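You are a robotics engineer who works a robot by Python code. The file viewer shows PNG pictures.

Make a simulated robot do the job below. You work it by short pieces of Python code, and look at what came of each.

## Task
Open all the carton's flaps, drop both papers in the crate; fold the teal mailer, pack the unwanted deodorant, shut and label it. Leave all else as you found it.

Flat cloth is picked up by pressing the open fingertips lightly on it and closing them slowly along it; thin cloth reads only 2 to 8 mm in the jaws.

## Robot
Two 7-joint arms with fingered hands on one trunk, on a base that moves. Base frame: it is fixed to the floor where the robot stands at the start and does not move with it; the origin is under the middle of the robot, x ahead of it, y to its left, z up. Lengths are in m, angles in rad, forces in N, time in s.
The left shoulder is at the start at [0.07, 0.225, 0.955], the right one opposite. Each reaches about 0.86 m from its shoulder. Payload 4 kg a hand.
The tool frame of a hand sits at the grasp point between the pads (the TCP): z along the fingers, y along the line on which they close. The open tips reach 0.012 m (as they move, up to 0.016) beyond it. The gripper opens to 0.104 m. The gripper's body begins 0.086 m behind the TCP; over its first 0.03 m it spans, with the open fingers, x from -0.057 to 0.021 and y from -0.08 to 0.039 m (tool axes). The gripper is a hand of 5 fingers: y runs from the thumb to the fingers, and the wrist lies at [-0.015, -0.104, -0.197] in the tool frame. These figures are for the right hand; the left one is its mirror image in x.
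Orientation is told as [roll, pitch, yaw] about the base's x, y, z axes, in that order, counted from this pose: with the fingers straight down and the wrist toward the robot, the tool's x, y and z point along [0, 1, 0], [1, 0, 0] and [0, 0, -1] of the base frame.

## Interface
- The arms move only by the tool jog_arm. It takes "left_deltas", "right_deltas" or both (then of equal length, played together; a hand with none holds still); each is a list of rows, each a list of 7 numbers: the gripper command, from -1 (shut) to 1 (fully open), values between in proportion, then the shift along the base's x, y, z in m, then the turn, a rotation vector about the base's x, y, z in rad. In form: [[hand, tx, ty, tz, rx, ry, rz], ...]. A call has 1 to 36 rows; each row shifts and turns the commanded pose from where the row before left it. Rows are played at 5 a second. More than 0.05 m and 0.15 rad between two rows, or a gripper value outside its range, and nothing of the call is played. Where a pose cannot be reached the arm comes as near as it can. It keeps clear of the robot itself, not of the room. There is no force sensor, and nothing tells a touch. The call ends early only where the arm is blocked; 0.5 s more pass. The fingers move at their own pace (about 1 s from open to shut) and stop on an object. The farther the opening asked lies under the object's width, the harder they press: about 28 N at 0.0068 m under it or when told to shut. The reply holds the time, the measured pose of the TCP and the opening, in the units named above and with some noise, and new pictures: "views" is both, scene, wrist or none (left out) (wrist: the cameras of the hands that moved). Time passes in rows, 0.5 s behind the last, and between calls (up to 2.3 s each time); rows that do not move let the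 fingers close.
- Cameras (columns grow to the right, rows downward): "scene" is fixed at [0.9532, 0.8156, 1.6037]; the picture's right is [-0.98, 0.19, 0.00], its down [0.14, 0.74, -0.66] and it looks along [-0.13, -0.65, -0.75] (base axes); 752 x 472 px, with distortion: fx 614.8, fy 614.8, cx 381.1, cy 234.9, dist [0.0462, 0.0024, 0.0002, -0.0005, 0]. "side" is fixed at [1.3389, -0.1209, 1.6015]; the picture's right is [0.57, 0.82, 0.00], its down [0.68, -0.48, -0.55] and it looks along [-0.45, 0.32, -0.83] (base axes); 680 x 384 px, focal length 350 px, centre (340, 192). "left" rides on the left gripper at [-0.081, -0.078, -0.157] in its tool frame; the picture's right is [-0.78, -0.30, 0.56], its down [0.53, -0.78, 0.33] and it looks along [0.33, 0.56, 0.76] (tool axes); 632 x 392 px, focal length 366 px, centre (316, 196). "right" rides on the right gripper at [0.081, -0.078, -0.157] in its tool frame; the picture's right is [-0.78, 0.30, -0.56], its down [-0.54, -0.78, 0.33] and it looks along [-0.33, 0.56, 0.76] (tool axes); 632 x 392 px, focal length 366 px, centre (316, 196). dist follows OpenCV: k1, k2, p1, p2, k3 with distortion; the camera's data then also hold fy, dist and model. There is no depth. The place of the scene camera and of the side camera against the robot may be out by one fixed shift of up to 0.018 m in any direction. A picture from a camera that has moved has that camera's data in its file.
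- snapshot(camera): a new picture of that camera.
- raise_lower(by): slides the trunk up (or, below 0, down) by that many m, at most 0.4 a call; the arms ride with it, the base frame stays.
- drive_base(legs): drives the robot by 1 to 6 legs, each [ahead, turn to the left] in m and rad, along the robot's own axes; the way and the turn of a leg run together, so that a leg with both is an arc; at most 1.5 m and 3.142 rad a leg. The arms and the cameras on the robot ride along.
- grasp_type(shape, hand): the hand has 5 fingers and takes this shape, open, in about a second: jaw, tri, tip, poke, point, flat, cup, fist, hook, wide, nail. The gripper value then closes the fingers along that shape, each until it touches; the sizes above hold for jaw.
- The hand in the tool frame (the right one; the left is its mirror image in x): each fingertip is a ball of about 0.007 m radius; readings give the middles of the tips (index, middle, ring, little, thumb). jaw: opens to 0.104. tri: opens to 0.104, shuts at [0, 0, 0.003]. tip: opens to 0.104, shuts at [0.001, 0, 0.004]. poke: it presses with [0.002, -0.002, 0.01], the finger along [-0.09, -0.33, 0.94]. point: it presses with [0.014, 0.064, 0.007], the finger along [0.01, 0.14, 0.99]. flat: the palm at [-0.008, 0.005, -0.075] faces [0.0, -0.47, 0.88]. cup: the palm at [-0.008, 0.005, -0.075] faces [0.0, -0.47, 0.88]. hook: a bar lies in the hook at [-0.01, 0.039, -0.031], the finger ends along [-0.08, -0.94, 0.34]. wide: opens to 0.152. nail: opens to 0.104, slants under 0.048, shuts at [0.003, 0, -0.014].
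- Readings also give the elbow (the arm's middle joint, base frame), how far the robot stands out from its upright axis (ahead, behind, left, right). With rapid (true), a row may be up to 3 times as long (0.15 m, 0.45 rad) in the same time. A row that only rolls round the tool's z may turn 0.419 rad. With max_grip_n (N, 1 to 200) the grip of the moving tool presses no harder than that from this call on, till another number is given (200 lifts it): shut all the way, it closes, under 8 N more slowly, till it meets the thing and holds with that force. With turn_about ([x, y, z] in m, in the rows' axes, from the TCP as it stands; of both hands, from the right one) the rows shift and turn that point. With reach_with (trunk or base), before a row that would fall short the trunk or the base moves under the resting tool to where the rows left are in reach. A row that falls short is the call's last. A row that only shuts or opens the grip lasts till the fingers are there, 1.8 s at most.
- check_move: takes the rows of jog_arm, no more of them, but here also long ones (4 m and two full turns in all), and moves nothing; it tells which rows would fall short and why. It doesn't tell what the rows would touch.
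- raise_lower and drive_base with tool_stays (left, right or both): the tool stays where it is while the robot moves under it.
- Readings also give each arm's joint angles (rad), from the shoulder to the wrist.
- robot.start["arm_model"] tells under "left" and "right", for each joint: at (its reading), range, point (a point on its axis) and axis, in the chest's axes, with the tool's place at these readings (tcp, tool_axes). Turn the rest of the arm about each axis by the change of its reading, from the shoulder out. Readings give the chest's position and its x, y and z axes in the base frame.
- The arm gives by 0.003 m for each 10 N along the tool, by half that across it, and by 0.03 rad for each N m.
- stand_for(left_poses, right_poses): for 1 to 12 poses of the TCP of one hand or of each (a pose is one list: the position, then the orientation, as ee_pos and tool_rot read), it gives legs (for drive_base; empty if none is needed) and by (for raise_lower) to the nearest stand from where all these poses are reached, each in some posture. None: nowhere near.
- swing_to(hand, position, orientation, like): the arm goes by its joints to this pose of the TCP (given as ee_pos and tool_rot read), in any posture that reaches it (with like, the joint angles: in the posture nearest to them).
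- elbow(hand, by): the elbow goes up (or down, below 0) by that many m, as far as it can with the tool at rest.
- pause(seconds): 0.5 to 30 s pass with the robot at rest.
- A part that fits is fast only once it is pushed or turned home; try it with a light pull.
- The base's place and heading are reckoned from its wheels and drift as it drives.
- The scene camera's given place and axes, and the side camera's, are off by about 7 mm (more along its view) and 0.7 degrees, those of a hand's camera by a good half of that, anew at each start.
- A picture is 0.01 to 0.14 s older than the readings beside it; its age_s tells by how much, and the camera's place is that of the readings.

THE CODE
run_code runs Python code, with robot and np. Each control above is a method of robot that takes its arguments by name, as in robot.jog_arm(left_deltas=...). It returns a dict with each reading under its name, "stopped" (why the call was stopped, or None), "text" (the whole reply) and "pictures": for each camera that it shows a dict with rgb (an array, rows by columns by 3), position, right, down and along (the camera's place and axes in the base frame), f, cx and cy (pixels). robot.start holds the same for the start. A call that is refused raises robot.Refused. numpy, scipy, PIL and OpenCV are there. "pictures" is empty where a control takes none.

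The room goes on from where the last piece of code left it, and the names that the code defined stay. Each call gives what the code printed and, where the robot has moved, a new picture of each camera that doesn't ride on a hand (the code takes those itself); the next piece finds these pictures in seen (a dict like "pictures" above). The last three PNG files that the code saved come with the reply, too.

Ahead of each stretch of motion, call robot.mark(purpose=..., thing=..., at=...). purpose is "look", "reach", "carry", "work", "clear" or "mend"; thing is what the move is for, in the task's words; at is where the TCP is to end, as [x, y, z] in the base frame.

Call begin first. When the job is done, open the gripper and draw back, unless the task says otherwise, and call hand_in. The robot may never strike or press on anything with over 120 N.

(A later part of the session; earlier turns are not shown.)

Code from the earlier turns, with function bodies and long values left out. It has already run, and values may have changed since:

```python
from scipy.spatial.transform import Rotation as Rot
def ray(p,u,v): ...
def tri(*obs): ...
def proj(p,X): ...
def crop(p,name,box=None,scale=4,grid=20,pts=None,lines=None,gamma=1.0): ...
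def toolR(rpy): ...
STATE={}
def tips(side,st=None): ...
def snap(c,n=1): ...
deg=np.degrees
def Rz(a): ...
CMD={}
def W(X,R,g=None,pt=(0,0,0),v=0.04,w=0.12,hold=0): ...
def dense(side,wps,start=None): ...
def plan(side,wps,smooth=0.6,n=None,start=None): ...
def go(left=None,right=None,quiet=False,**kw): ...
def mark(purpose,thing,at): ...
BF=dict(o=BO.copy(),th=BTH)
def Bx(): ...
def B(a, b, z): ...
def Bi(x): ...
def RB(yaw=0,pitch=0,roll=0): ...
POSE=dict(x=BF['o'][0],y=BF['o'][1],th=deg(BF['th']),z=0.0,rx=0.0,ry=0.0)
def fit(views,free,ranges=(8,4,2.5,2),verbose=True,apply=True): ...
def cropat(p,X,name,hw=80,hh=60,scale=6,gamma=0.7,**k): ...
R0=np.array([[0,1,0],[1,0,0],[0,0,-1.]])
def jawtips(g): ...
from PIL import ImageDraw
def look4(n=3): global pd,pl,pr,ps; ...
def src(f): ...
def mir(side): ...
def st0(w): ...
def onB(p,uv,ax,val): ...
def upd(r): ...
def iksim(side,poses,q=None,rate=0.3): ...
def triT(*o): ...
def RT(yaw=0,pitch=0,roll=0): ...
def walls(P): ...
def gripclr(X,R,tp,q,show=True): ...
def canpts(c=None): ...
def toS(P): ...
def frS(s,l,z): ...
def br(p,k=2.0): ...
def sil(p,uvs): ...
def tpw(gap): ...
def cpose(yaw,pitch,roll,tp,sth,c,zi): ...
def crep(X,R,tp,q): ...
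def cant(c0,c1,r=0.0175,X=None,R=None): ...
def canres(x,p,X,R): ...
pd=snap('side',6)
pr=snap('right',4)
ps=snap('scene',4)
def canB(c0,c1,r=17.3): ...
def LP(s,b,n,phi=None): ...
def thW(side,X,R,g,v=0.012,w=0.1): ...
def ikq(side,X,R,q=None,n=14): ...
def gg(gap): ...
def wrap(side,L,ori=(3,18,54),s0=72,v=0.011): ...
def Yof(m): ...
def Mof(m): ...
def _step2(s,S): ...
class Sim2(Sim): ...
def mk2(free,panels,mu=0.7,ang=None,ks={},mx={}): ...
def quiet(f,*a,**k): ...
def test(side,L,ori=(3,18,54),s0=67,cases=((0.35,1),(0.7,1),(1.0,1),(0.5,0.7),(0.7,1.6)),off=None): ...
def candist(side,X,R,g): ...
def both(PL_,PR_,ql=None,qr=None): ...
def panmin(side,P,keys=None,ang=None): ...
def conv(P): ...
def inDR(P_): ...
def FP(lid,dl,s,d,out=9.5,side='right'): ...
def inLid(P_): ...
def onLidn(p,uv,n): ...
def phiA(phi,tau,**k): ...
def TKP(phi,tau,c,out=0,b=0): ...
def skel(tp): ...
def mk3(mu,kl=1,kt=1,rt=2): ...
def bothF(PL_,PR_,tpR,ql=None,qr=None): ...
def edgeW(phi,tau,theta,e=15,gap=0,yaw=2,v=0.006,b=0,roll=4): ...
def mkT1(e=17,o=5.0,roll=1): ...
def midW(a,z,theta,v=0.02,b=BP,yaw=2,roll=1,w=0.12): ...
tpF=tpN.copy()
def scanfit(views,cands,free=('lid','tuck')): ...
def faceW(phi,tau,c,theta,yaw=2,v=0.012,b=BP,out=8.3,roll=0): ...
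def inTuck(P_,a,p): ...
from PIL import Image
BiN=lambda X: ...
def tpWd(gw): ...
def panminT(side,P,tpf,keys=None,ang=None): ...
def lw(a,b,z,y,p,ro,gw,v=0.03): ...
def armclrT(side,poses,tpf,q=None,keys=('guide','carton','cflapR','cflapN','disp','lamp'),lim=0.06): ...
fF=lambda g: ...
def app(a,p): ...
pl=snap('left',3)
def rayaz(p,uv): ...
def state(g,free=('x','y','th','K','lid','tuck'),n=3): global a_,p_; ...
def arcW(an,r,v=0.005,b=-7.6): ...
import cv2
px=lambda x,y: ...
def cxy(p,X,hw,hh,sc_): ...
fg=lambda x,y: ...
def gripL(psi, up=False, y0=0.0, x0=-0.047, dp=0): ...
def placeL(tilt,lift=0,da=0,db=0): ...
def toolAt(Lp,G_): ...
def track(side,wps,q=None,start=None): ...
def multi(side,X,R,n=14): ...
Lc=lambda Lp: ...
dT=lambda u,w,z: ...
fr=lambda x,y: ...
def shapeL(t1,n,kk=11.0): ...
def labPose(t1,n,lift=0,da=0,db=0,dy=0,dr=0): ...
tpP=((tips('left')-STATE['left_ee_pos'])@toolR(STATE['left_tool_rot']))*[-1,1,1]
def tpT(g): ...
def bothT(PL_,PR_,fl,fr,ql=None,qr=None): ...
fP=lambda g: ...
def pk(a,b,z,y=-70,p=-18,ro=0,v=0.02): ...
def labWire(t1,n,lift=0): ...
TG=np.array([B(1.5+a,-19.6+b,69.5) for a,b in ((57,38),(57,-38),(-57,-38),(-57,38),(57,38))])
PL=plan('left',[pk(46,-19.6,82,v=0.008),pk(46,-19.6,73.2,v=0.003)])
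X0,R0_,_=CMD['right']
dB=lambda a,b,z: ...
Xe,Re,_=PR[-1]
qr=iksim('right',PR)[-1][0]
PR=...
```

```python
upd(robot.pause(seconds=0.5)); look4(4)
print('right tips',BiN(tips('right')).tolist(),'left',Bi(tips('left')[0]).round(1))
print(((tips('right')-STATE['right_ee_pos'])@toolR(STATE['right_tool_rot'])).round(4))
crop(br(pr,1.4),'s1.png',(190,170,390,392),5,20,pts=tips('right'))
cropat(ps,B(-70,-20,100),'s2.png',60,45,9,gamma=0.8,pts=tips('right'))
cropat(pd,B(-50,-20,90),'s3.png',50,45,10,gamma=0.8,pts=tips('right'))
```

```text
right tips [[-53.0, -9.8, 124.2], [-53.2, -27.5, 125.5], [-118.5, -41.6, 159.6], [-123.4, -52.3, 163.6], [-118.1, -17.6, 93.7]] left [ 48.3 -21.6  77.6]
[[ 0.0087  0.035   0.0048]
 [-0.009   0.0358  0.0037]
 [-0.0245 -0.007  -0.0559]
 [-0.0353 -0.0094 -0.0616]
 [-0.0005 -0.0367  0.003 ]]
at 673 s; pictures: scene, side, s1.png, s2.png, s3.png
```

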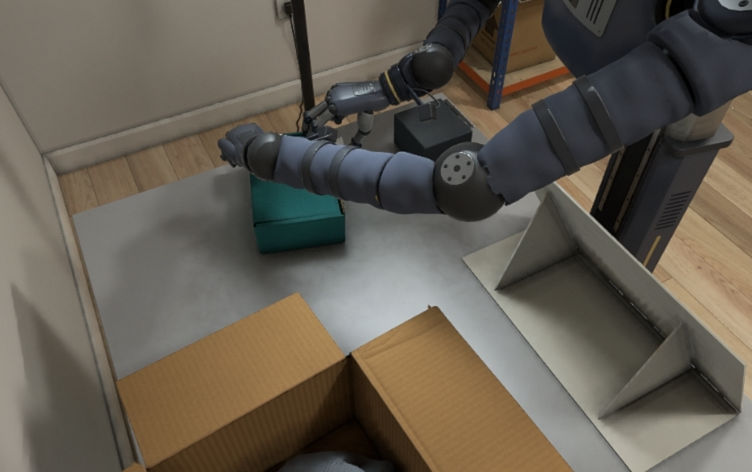

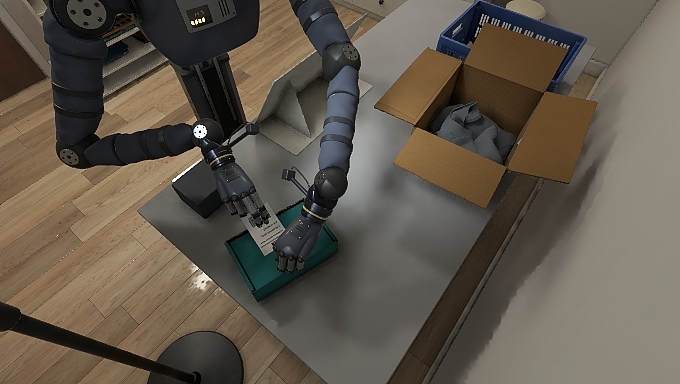

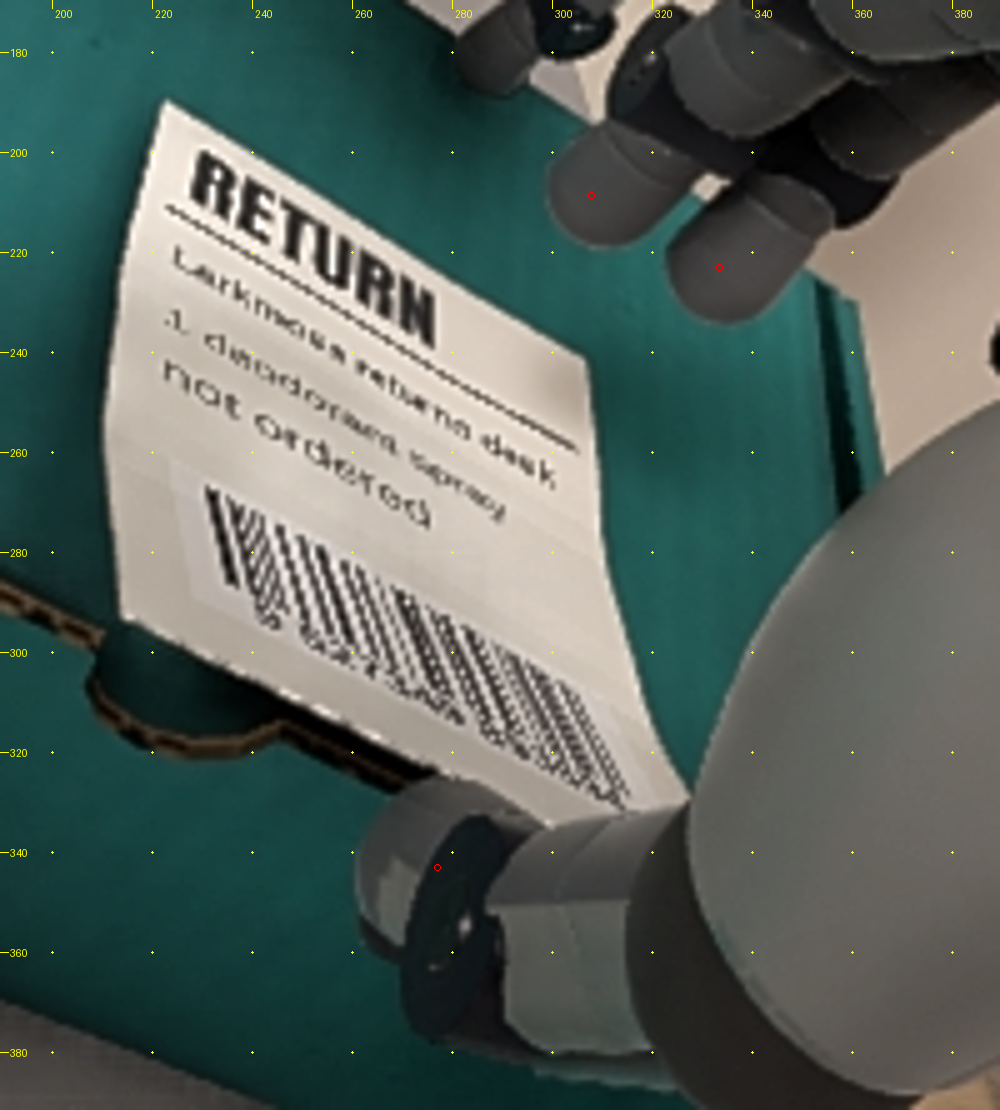

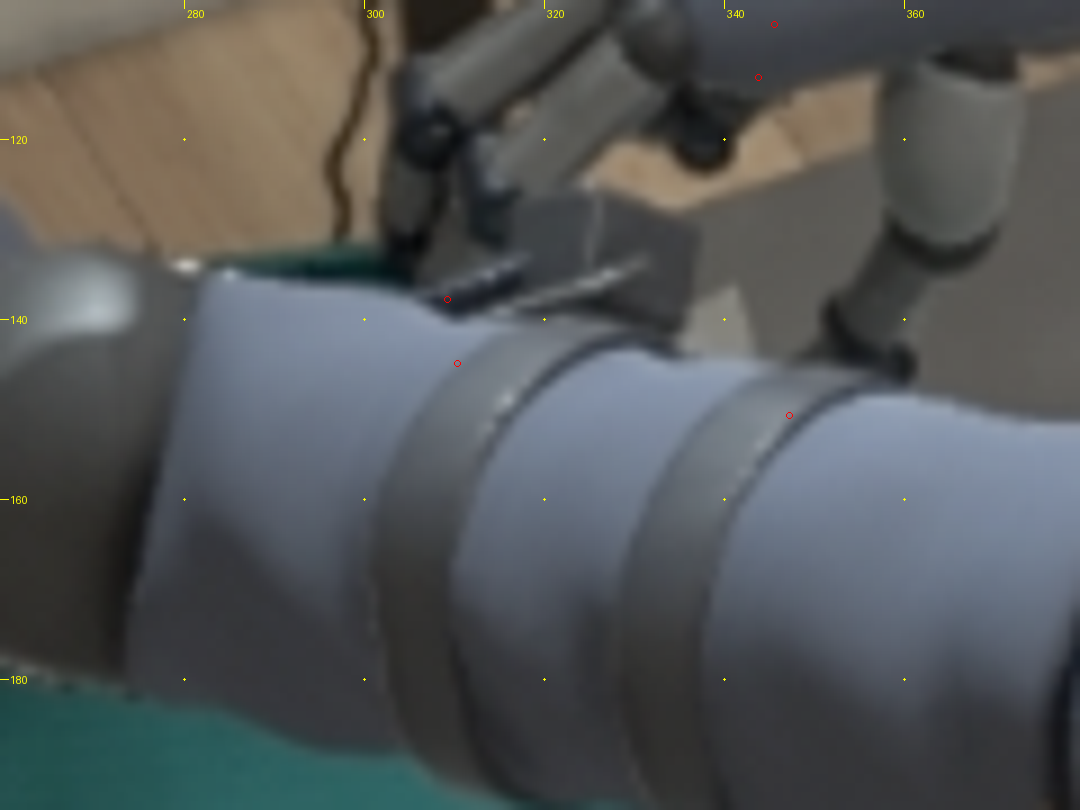

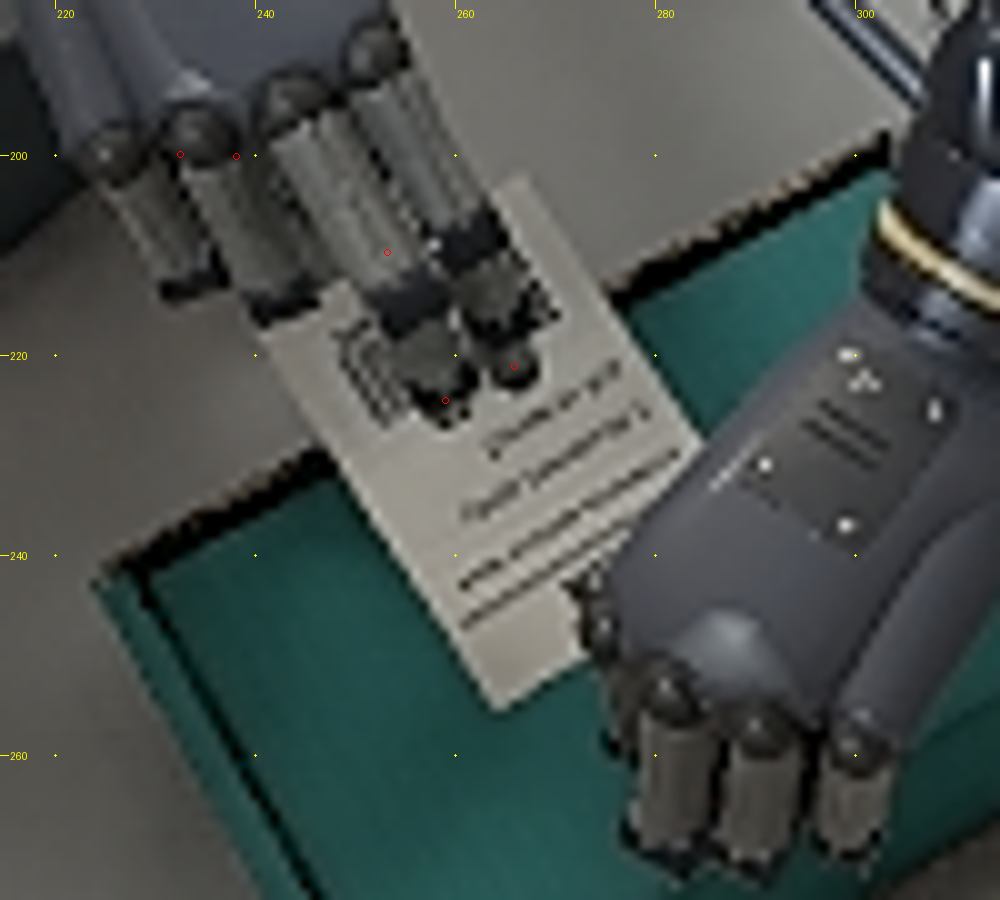

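```python
oldPOSE=dict(POSE)
POSE['x']-=0.018; app({},{})
a_,p_=fit([ps,pd,pr,pl],['x','y','th'],apply=True); print({k:round(POSE[k]-oldPOSE[k],4) for k in ('x','y','th')})
fr=lambda x,y:(190+x/5-0.5,170+y/5-0.5); fl=lambda x,y:(250+x/3.3-0.5,100+y/3.3-0.5)
fd=lambda x,y:(220+(x-55)/10,200+(y-155)/10); fs=lambda x,y:(280+(x-184)/9,120+(y-139)/9)
obsL={'FL':[(pr,*fr(165,98)),(pl,*fl(551,864))],'FR':[(pr,*fr(586,358)),(pl,*fl(545,343)),(pd,*fd(500,714))],'NL':[(pr,*fr(122,617)),(pd,*fd(522,170))],'NR':[(pd,*fd(250,325)),(ps,*fs(736,285))]}
for k,o in obsL.items():
    r=tri(*o); print(k,Bi(r[0]).round(1),np.round(r[1],4))
print('right tips',BiN(tips('right')).tolist(),'left',Bi(tips('left')[0]).round(1))
for nm,uv in (('J2L',fr(120,270)),('J1L',fr(103,430))):
    print(nm,onB(pr,uv,1,19))
crop(br(pr,2.2),'s1.png',(245,300,335,385),12,10)
```

```text
n {'floor': 113, 'F': 60, 'K': 128, 'FL': 10, 'KL': 20, 'L1': 70, 'R1': 100, 'R2': 54, 'lid': 56, 'FR': 10, 'KR': 8, 'L2': 12} med res 0.61
{'x': 0.9465, 'y': -0.0229, 'th': -0.4} centre T [0.42   0.1628 0.    ]
{'x': np.float64(-0.015), 'y': np.float64(-0.0009), 'th': np.float64(0.4445)}
FL [ 8.3 26.6 73.4] [0.0005 0.0005]
FR [ 11.5 -49.9  70.3] [0.0005 0.0012 0.0008]
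NL [-100.5   22.6  101.8] [0.0002 0.0002]
NR [-99.3 -53.2  98.4] [0.0014 0.0014]
right tips [[-38.1, -8.4, 124.2], [-38.4, -26.1, 125.5], [-103.8, -39.7, 159.6], [-108.9, -50.3, 163.6], [-103.3, -15.7, 93.7]] left [ 63.  -21.   77.6]
J2L [-2.9 19.  52.2]
J1L [-48.1  19.   68.3]
at 673 s; pictures: s1.png
```

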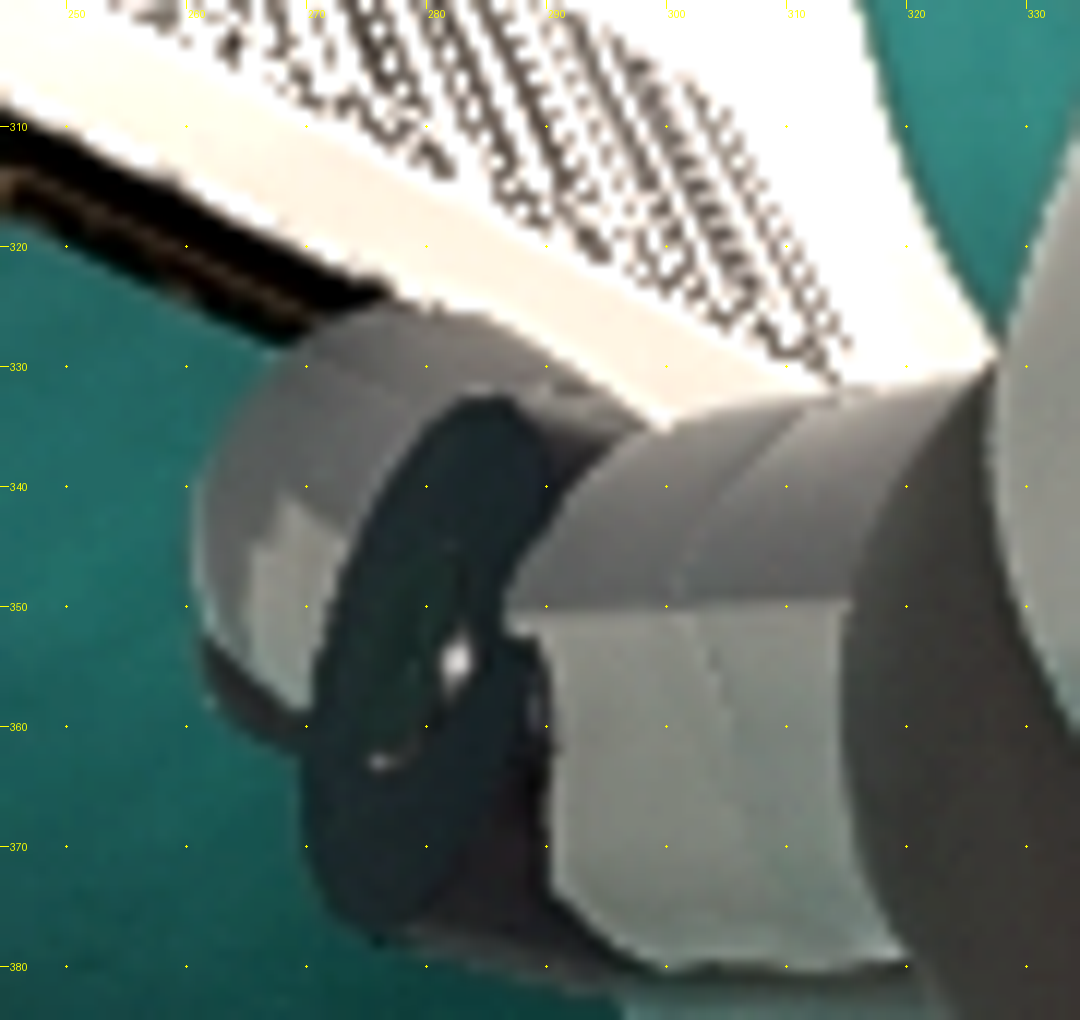

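```python
print(Bi(CMD['right'][0]).round(1),Bi(CMD['right'][0]+CMD['right'][1]@tpT(0.1)[4]).round(1),Bi(CMD['left'][0]+CMD['left'][1]@(tpP[0]*mir('left'))).round(1))
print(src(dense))
def thw(a,b,z,yaw,p,g,v=0.01,ro=0,hold=0): return W(B(a,b,z),RB(yaw,p,ro),g,pt=tpT(g)[4],v=v,hold=hold)
X,R,_=labPose(-50,2.25); print('place pose ypr',Rot.from_matrix(Rz(-deg(BF['th']))@R@R0.T).as_euler('ZYX',degrees=True).round(1),Bi(X+R@tpT(-1)[4]).round(1))
PR=plan('right',[thw(-92,-16,102,-2,-38,-0.3,v=0.006),thw(-74,-16,112,-4,-49,-0.72,v=0.006)])
PL=plan('left',[pk(64,-21,95,v=0.015),pk(72,0,125,v=0.025)])
print(len(PR),bothT(PL,PR,fP,tpT),panminT('right',PR,tpT,keys=['lid','F']),armclrT('right',PR,tpT))
print([Bi(X+R@tpT(g)[4]).round(0).tolist() for X,R,g in PR])
```

```text
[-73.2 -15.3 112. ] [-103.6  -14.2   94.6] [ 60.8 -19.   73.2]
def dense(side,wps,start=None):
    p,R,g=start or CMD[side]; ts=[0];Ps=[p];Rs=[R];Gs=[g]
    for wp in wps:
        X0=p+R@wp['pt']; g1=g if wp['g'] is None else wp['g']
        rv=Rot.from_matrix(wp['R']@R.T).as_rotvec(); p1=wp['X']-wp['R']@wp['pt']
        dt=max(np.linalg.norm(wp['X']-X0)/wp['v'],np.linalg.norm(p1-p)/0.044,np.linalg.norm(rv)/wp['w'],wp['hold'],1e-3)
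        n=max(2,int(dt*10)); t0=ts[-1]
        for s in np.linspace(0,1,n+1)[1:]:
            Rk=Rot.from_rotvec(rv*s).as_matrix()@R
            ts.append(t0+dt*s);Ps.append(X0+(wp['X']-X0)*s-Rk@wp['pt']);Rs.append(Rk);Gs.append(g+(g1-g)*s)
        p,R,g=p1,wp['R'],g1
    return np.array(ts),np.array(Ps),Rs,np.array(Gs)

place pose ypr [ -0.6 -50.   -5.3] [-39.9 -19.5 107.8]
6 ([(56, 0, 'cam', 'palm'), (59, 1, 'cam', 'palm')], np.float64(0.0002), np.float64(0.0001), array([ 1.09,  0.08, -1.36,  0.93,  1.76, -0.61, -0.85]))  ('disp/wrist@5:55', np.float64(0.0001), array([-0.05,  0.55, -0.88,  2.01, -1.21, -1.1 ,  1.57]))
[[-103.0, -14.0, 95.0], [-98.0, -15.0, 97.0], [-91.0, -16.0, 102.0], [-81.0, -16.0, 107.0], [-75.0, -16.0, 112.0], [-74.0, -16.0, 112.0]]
at 673 s; pictures: none, as the robot has not moved
```

```python
Rp=labPose(-51,2.3,dy=2)[1]
Rm=Rot.from_rotvec(0.5*Rot.from_matrix(Rp@CMD['right'][1].T).as_rotvec()).as_matrix()@CMD['right'][1]
PR=plan('right',[W(B(-92,-15,102),Rm,-0.3,pt=tpT(-0.3)[4],v=0.005,w=0.06),W(B(-74,-15,111),Rp,-0.72,pt=tpT(-0.72)[4],v=0.005,w=0.06)])
print(len(PR),[Bi(X+R@tpT(g)[4]).round(0).tolist() for X,R,g in PR])
mark('mend','label',PR[-1][0])
go(left=PL,right=PR)
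upd(robot.pause(seconds=0.5)); look4(3)
print('right tips',BiN(tips('right')).tolist())
TG=np.array([B(1.5+a,-19.6+b,69.5) for a,b in ((57,38),(57,-38),(-57,-38),(-57,38),(57,38))])
crop(br(pr,1.4),'s1.png',(140,150,400,392),4,20,lines=[TG])
crop(br(pl,1.4),'s2.png',(300,60,632,392),3.3,20,lines=[TG])
cropat(pd,B(-20,-20,90),'s3.png',50,45,10,gamma=0.8,lines=[TG])
```

```text
9 [[-103.0, -14.0, 95.0], [-101.0, -14.0, 96.0], [-97.0, -15.0, 98.0], [-93.0, -15.0, 101.0], [-89.0, -15.0, 103.0], [-83.0, -15.0, 106.0], [-78.0, -15.0, 109.0], [-74.0, -15.0, 111.0], [-74.0, -15.0, 111.0]]
left at T [0.4925 0.1426 0.8781] err mm [ 1.3  0.4 -0.1] rot err [ 0.001  0.003 -0.002] gap 0.0002 elbow [0.337 0.563 1.096] q [1.107, 0.082, -1.403, 0.93, 1.808, -0.595, -0.862]
right at T [0.353  0.167  0.8733] err mm [ 2.  -0.7  1.9] rot err [ 0.001  0.007 -0.002] gap 0.0116 elbow [-0.086  0.023  0.953] q [-0.04, 0.56, -0.89, 2.021, -1.192, -1.093, 1.501]
t 676.1 chest z 1.2413
right tips [[-53.6, -7.1, 129.4], [-53.9, -24.7, 131.0], [-114.9, -36.5, 158.2], [-121.3, -46.7, 162.2], [-72.1, -16.4, 110.2]]
at 677 s; pictures: scene, side, s1.png, s2.png, s3.png
```

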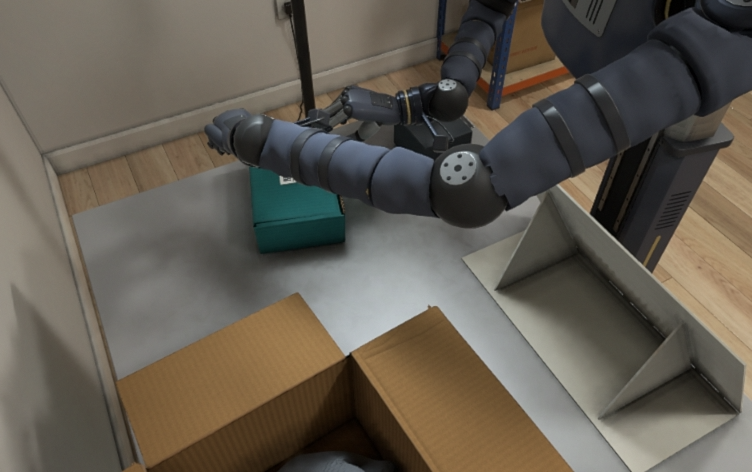

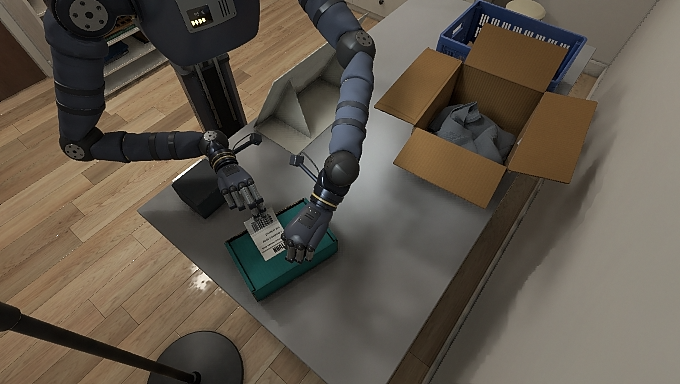

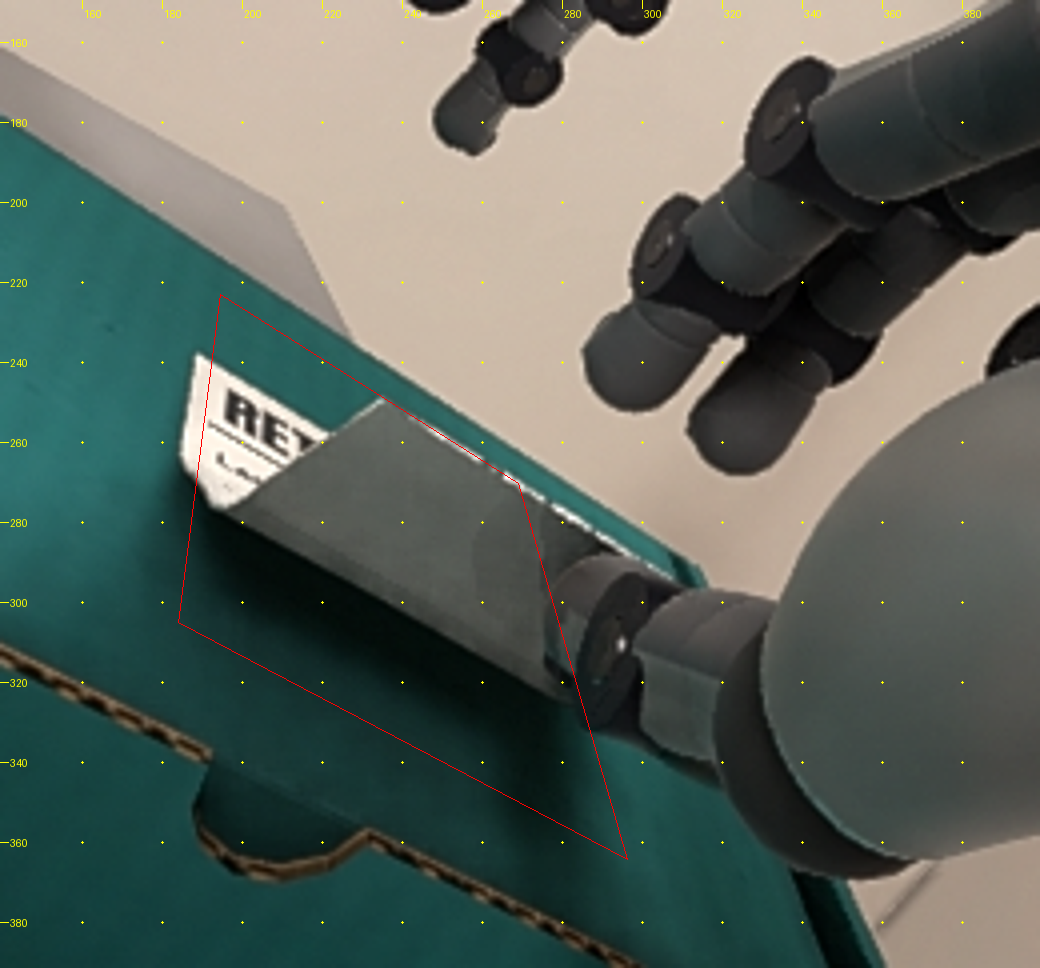

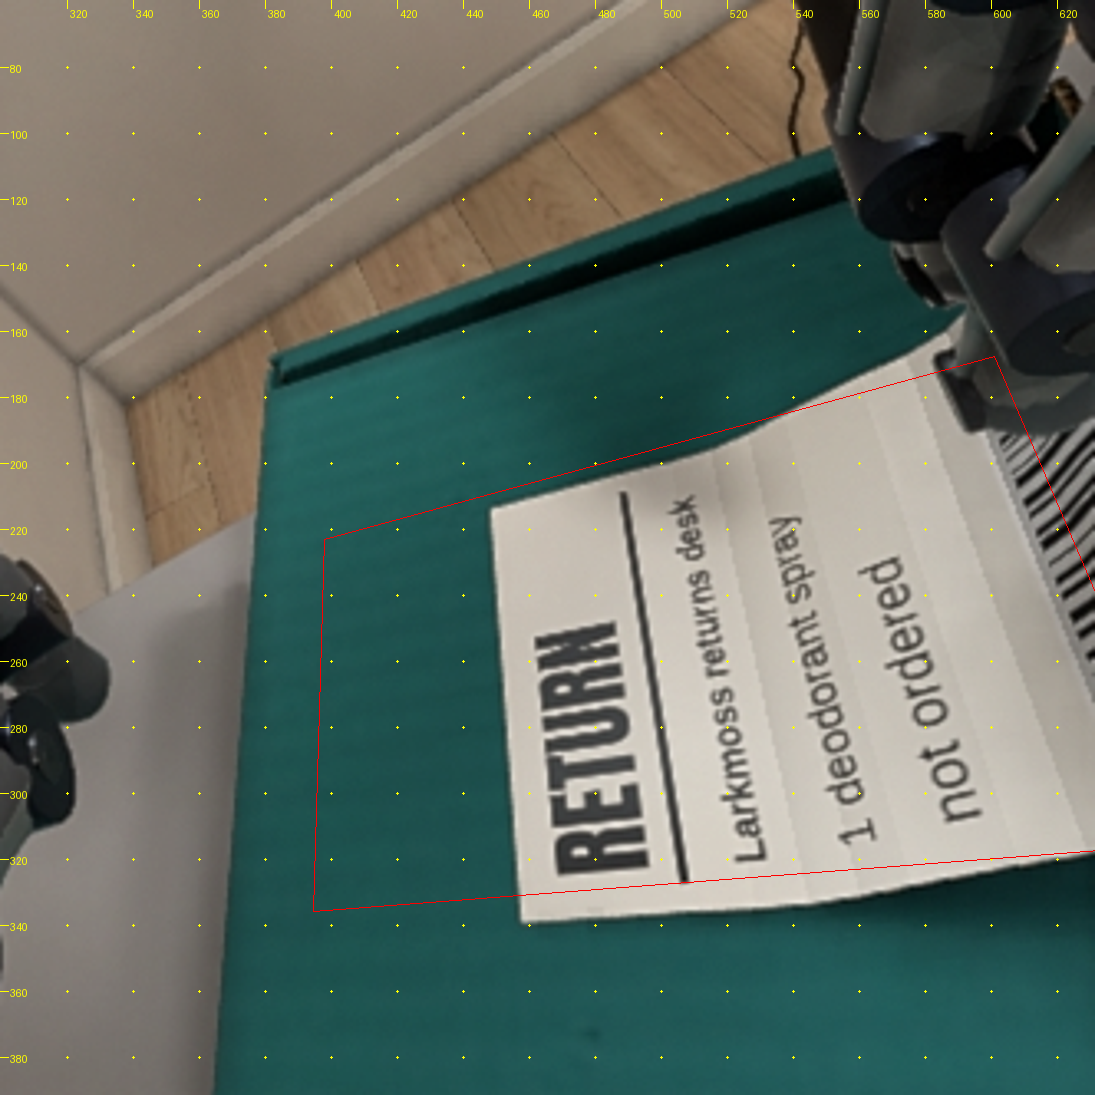

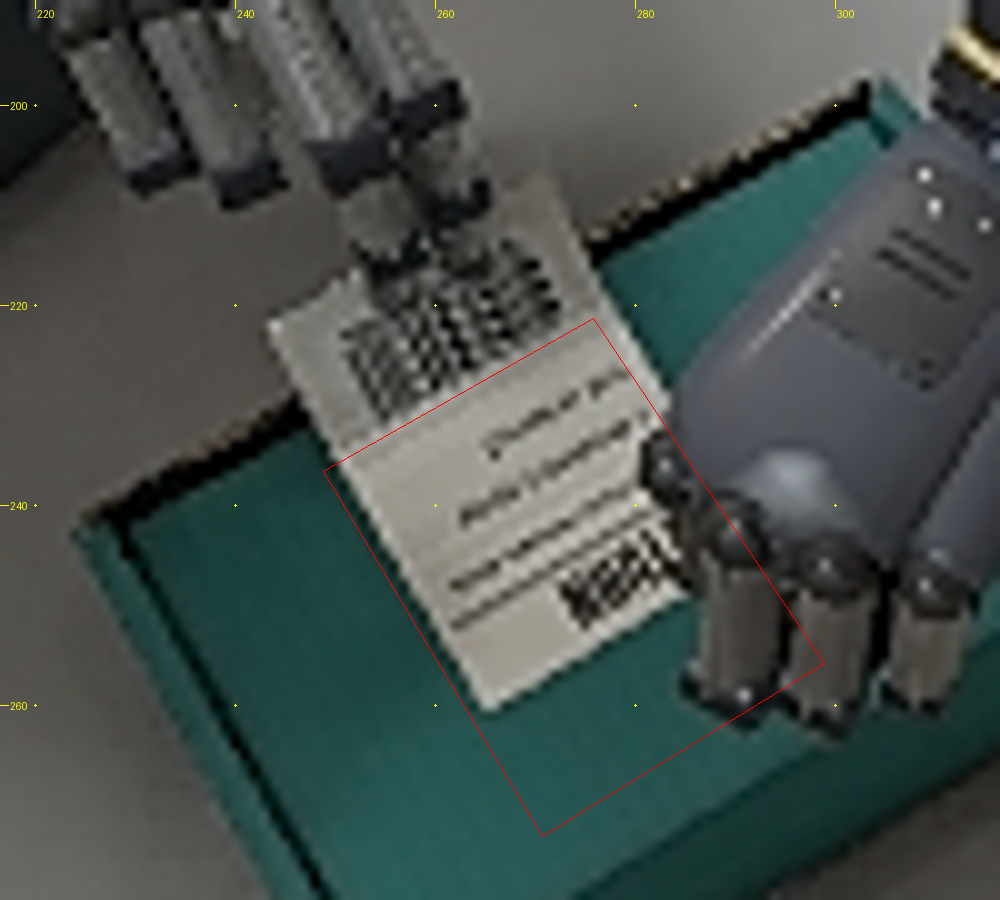

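```python
fr=lambda x,y:(140+x/4-0.5,150+y/4-0.5); fl=lambda x,y:(300+x/3.3-0.5,60+y/3.3-0.5); fd=lambda x,y:(220+(x-35)/10,200+(y-105)/10)
obsL={'FL':[(pr,*fr(196,352)),(pl,*fl(521,923))],'FR':[(pl,*fl(490,508)),(pd,*fd(487,714))],'NL':[(pr,*fr(385,398)),(pd,*fd(545,172))],'J2L':[(pr,*fr(181,462)),(pl,*fl(812,905))],'J1L':[(pr,*fr(218,510)),(pd,*fd(612,292))],'J1R':[(pl,*fl(950,332)),(pd,*fd(335,452))],'J2R':[(pl,*fl(712,452)),(pd,*fd(412,583))]}
Xh=np.array(STATE['right_ee_pos']); Rh=toolR(STATE['right_tool_rot'])
for k,o in obsL.items():
    r=tri(*o); print(k,Bi(r[0]).round(1),np.round(r[1],4),'rel thumb (tool)',(1000*(r[0]-tips('right')[4])@Rh).round(1))
print('earlier NL rel thumb',np.array([36.6,0.7,-9.])-[0.3,-4.5,1.7],'J1L',np.array([40.2,-5.3,30.2])-[0.3,-4.5,1.7])
crop(br(pr,2.0),'s1.png',(225,240,335,340),10,10)
```

```text
FL [23.2 22.5 70.4] [0.0003 0.0003] rel thumb (tool) [45.6 33.9 94.7]
FR [ 23.9 -54.3  69.3] [0.0003 0.0003] rel thumb (tool) [-30.9  32.4 101.6]
NL [-72.9  22.  114.3] [0.0001 0.0001] rel thumb (tool) [38.   3.1 -6.2]
J2L [-15.   21.8  69.2] [0.0006 0.0006] rel thumb (tool) [43.2  7.6 67. ]
J1L [-51.9  23.3  83.3] [0.0006 0.0006] rel thumb (tool) [42.2 -6.2 29.9]
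J1R [-51.1 -53.4  82.9] [0. 0.] rel thumb (tool) [-34.3  -7.   36.5]
J2R [-15.4 -53.1  70.6] [0.0003 0.0003] rel thumb (tool) [-31.6   7.5  71.2]
earlier NL rel thumb [ 36.3   5.2 -10.7] J1L [39.9 -0.8 28.5]
at 677 s; pictures: s1.png
```

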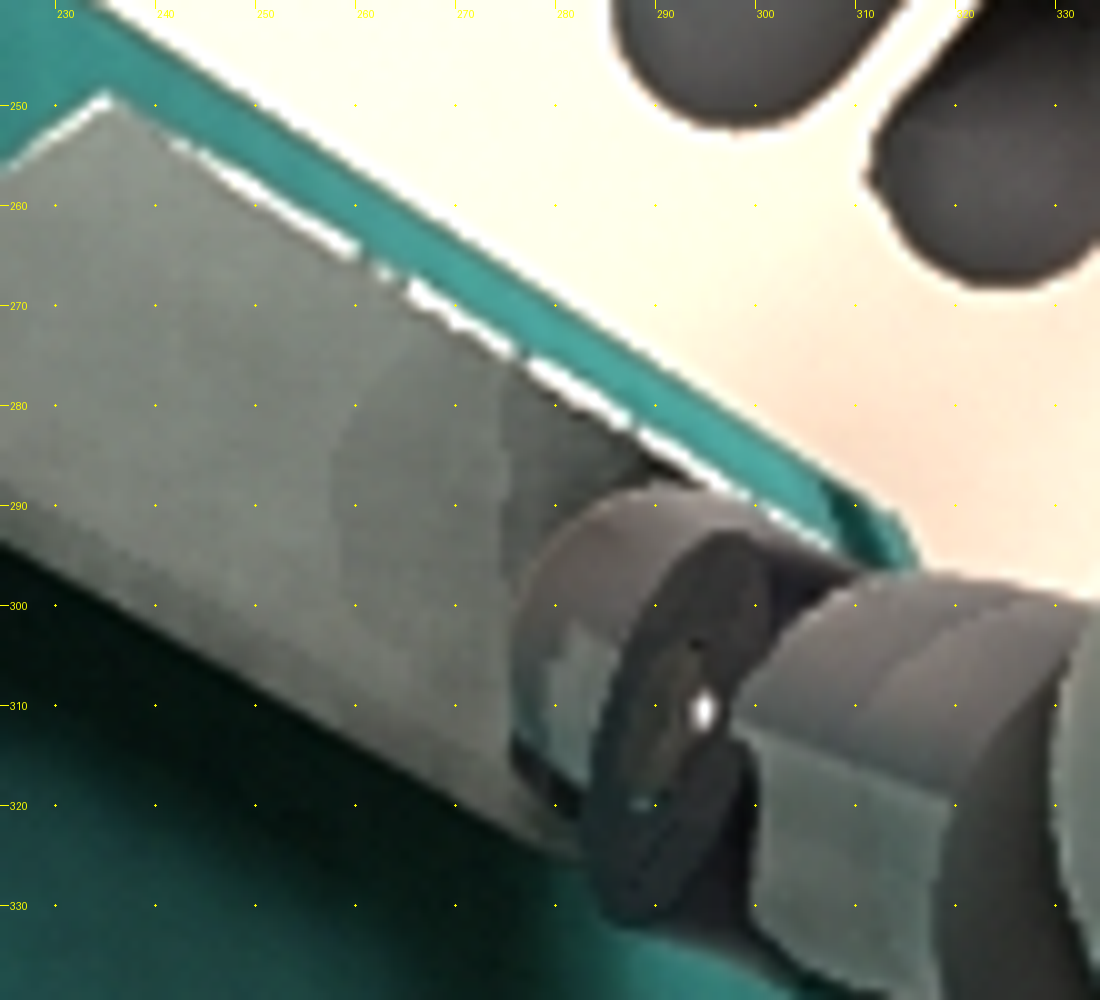

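```python
th=tips('right')[4]; print('thumb px',proj(pr,th),'dist',np.linalg.norm(th-pr['position']))
print(((tips('right')-Xh)@Rh).round(4))
o,d1=ray(pr,*fr(385,398)); o,d2=ray(pr,306,294.3); n=np.cross(d1,d2); n/=np.linalg.norm(n); print('plane dist to thumb centre',1000*(th-o)@n)
print('edge at b=22',onB(pr,fr(385,398),1,22),'at b=-16 (px 297,289)',onB(pr,(297,288.7),1,-16))
for b in (-10,-16,-22): print(b,onB(pr,(297,288.7),1,b),onB(pr,(291,304),1,b))
fd2=fd(268,320); print('NR side cam at b=-54',onB(pd,fd2,1,-54),onB(pd,fd2,2,116))
cropat(ps,B(-65,-16,110),'s1.png',40,30,13,gamma=0.8,pts=tips('right'))
```

```text
thumb px [[293.5658 294.7593]] dist 0.18655335103775367
[[ 0.0087  0.0125  0.0039]
 [-0.0089  0.0133  0.0039]
 [-0.0251 -0.0069 -0.0588]
 [-0.0358 -0.0083 -0.0655]
 [-0.0003 -0.0143  0.0034]]
plane dist to thumb centre 3.4024363581732113
edge at b=22 [-73.3  22.  114.4] at b=-16 (px 297,289) [-71.6 -16.  113.5]
-10 [-82.1 -10.  117.1] [-86.9 -10.  111.3]
-16 [-71.6 -16.  113.5] [-76.7 -16.  107.3]
-22 [-61.2 -22.  109.9] [-66.6 -22.  103.3]
NR side cam at b=-54 [-54.9 -54.  144.4] [-72.8 -52.5 116. ]
at 677 s; pictures: s1.png
```

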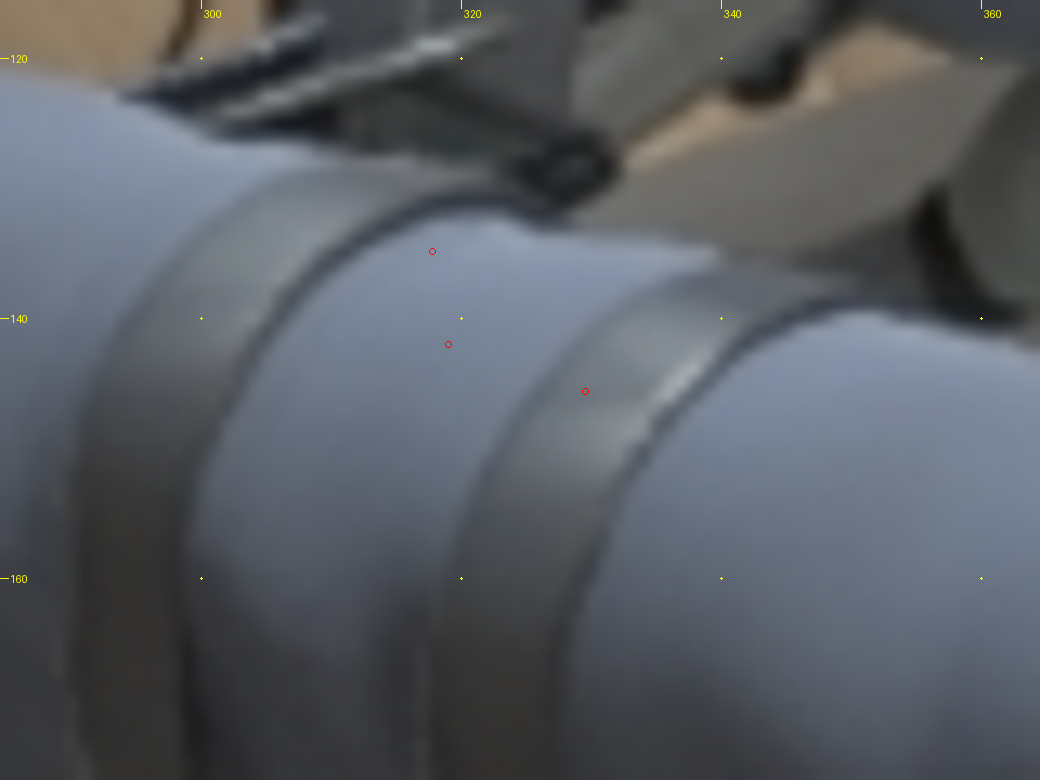

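```python
upd(robot.pause(seconds=0.5)); pr=snap('right',2)
Xh=np.array(STATE['right_ee_pos']); Rh=toolR(STATE['right_tool_rot'])
print(((tips('right')-Xh)@Rh).round(4),STATE['right_finger_gap'])
crop(br(pr,2.0),'s1.png',(225,215,355,340),8,10,pts=tips('right'))
```

```text
[[ 0.0094  0.014   0.0049]
 [-0.0092  0.0148  0.0041]
 [-0.0252 -0.0066 -0.0552]
 [-0.0366 -0.0082 -0.0616]
 [-0.0004 -0.017   0.0038]] 0.015
at 678 s; pictures: scene, side, s1.png
```

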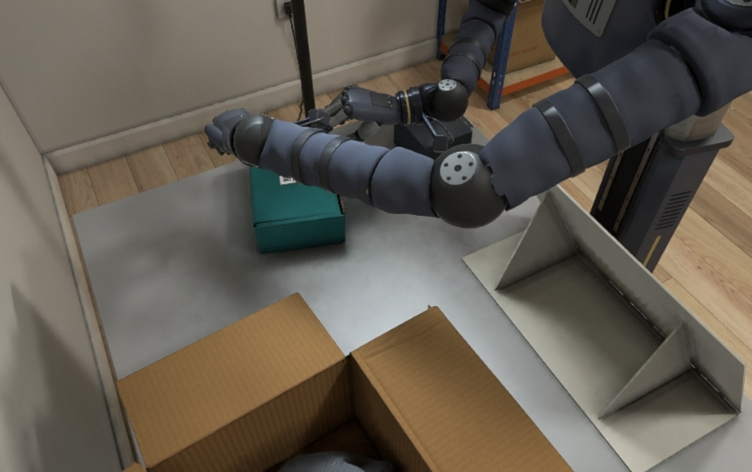

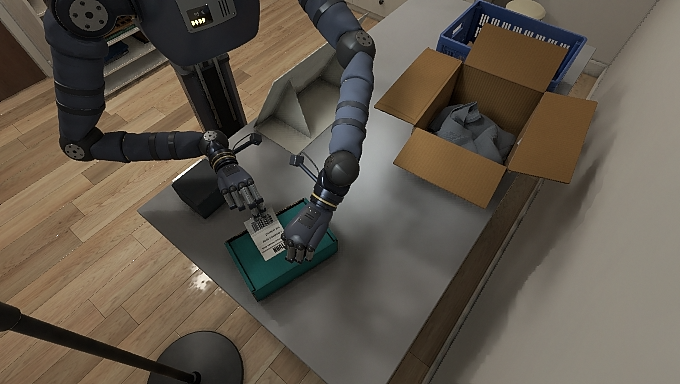

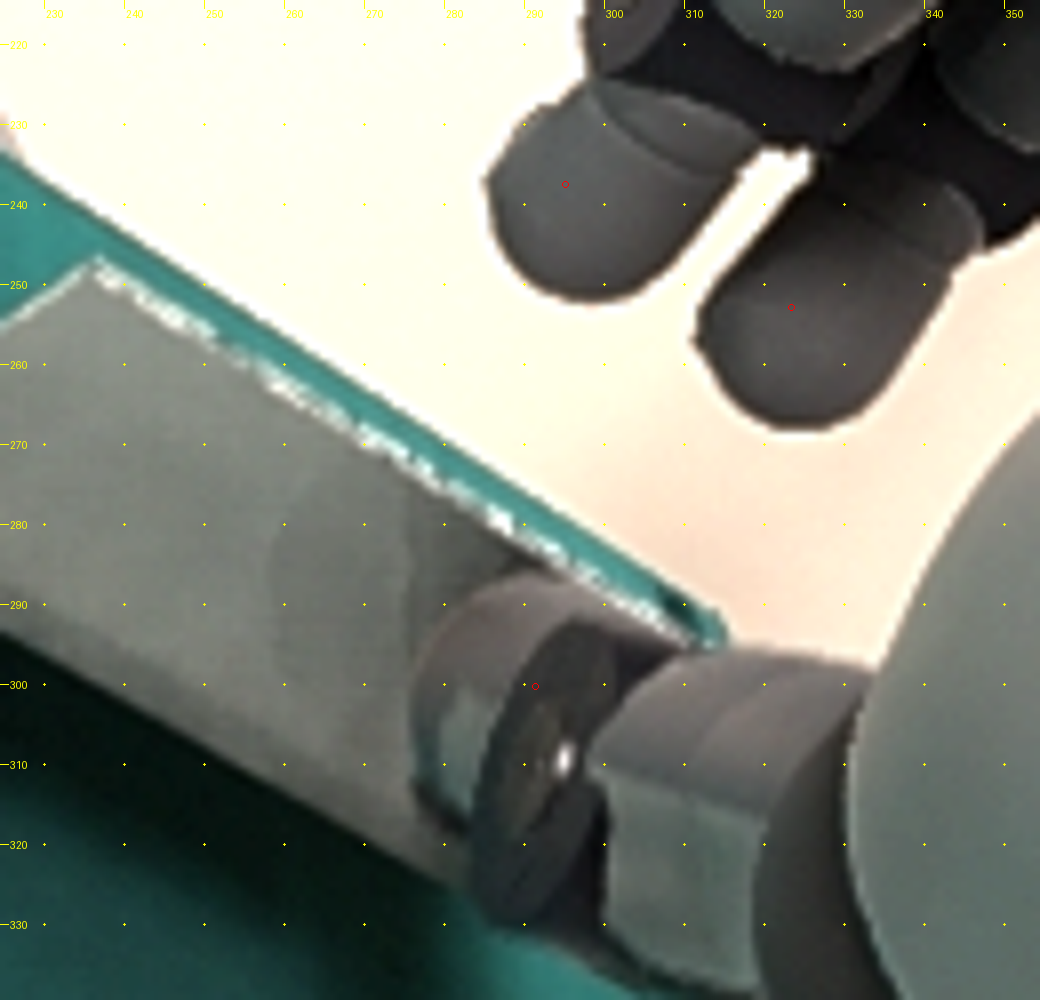

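```python
X0,Rr,g0=CMD['right']
PR=plan('right',[W(X0+dB(6,5,0),Rr,g0,v=0.003),W(X0+dB(27,3,-1),Rr,g0,v=0.004)])
print(len(PR),bothT([tuple(CMD['left'])],PR,fP,tpT)[0])
mark('mend','label',PR[-1][0])
go(right=PR)
look4(3)
def labfit(p,z=69.7,show=None):
    # far-leaf corners from the white region, by the left camera
    rgb=p['rgb'].astype(float); wh=((rgb[...,0]>0.85*rgb[...,1])&(rgb[...,1]>95)).astype(np.float32)
    aa=np.arange(-75,80,0.25); bb=np.arange(-80,45,0.25); Aa,Bb=np.meshgrid(aa,bb,indexing='ij')
    ea,eb=Bx(); Pw=B(0,0,z)+Aa[...,None]/1000*ea+Bb[...,None]/1000*eb; uv=proj(p,Pw.reshape(-1,3)).reshape(*Aa.shape,2)
    im=cv2.remap(p['rgb'].astype(np.uint8),uv[...,0].astype(np.float32),uv[...,1].astype(np.float32),cv2.INTER_LINEAR)
    im=Image.fromarray(np.clip(im[::-1,::-1]*1.4,0,255).astype(np.uint8)).resize((1000,1240)); d=ImageDraw.Draw(im); Q=lambda a,b:((45-b)*8,(80-a)*8)
    for a in range(-70,80,10): d.line([Q(a,45),Q(a,43)],fill=(255,255,0)); d.text(Q(a,42),str(a),fill=(255,255,0))
    for b in range(-70,45,10): d.line([Q(80,b),Q(78,b)],fill=(255,255,0)); d.text(Q(78,b),str(b),fill=(255,255,0))
    d.line([Q(1.5+a,-19.6+b) for a,b in ((57,38),(57,-38),(-57,-38),(-57,38),(57,38))],fill=(255,0,0)); im.save(show)
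labfit(pl,show='s2.png')
crop(br(pr,1.4),'s1.png',(140,150,400,392),4,20,lines=[TG])
```

```text
11 [(76, 9, 'thumbM', 'indexM'), (76, 10, 'thumbM', 'indexM')]
right at T [0.3784 0.1614 0.8722] err mm [ 0.9 -1.7  1.8] rot err [ 0.001  0.007 -0.002] gap 0.0143 elbow [-0.068  0.028  0.949] q [0.028, 0.539, -0.883, 1.963, -1.141, -1.066, 1.494]
t 680.4 chest z 1.2409
at 681 s; pictures: scene, side, s2.png, s1.png
```

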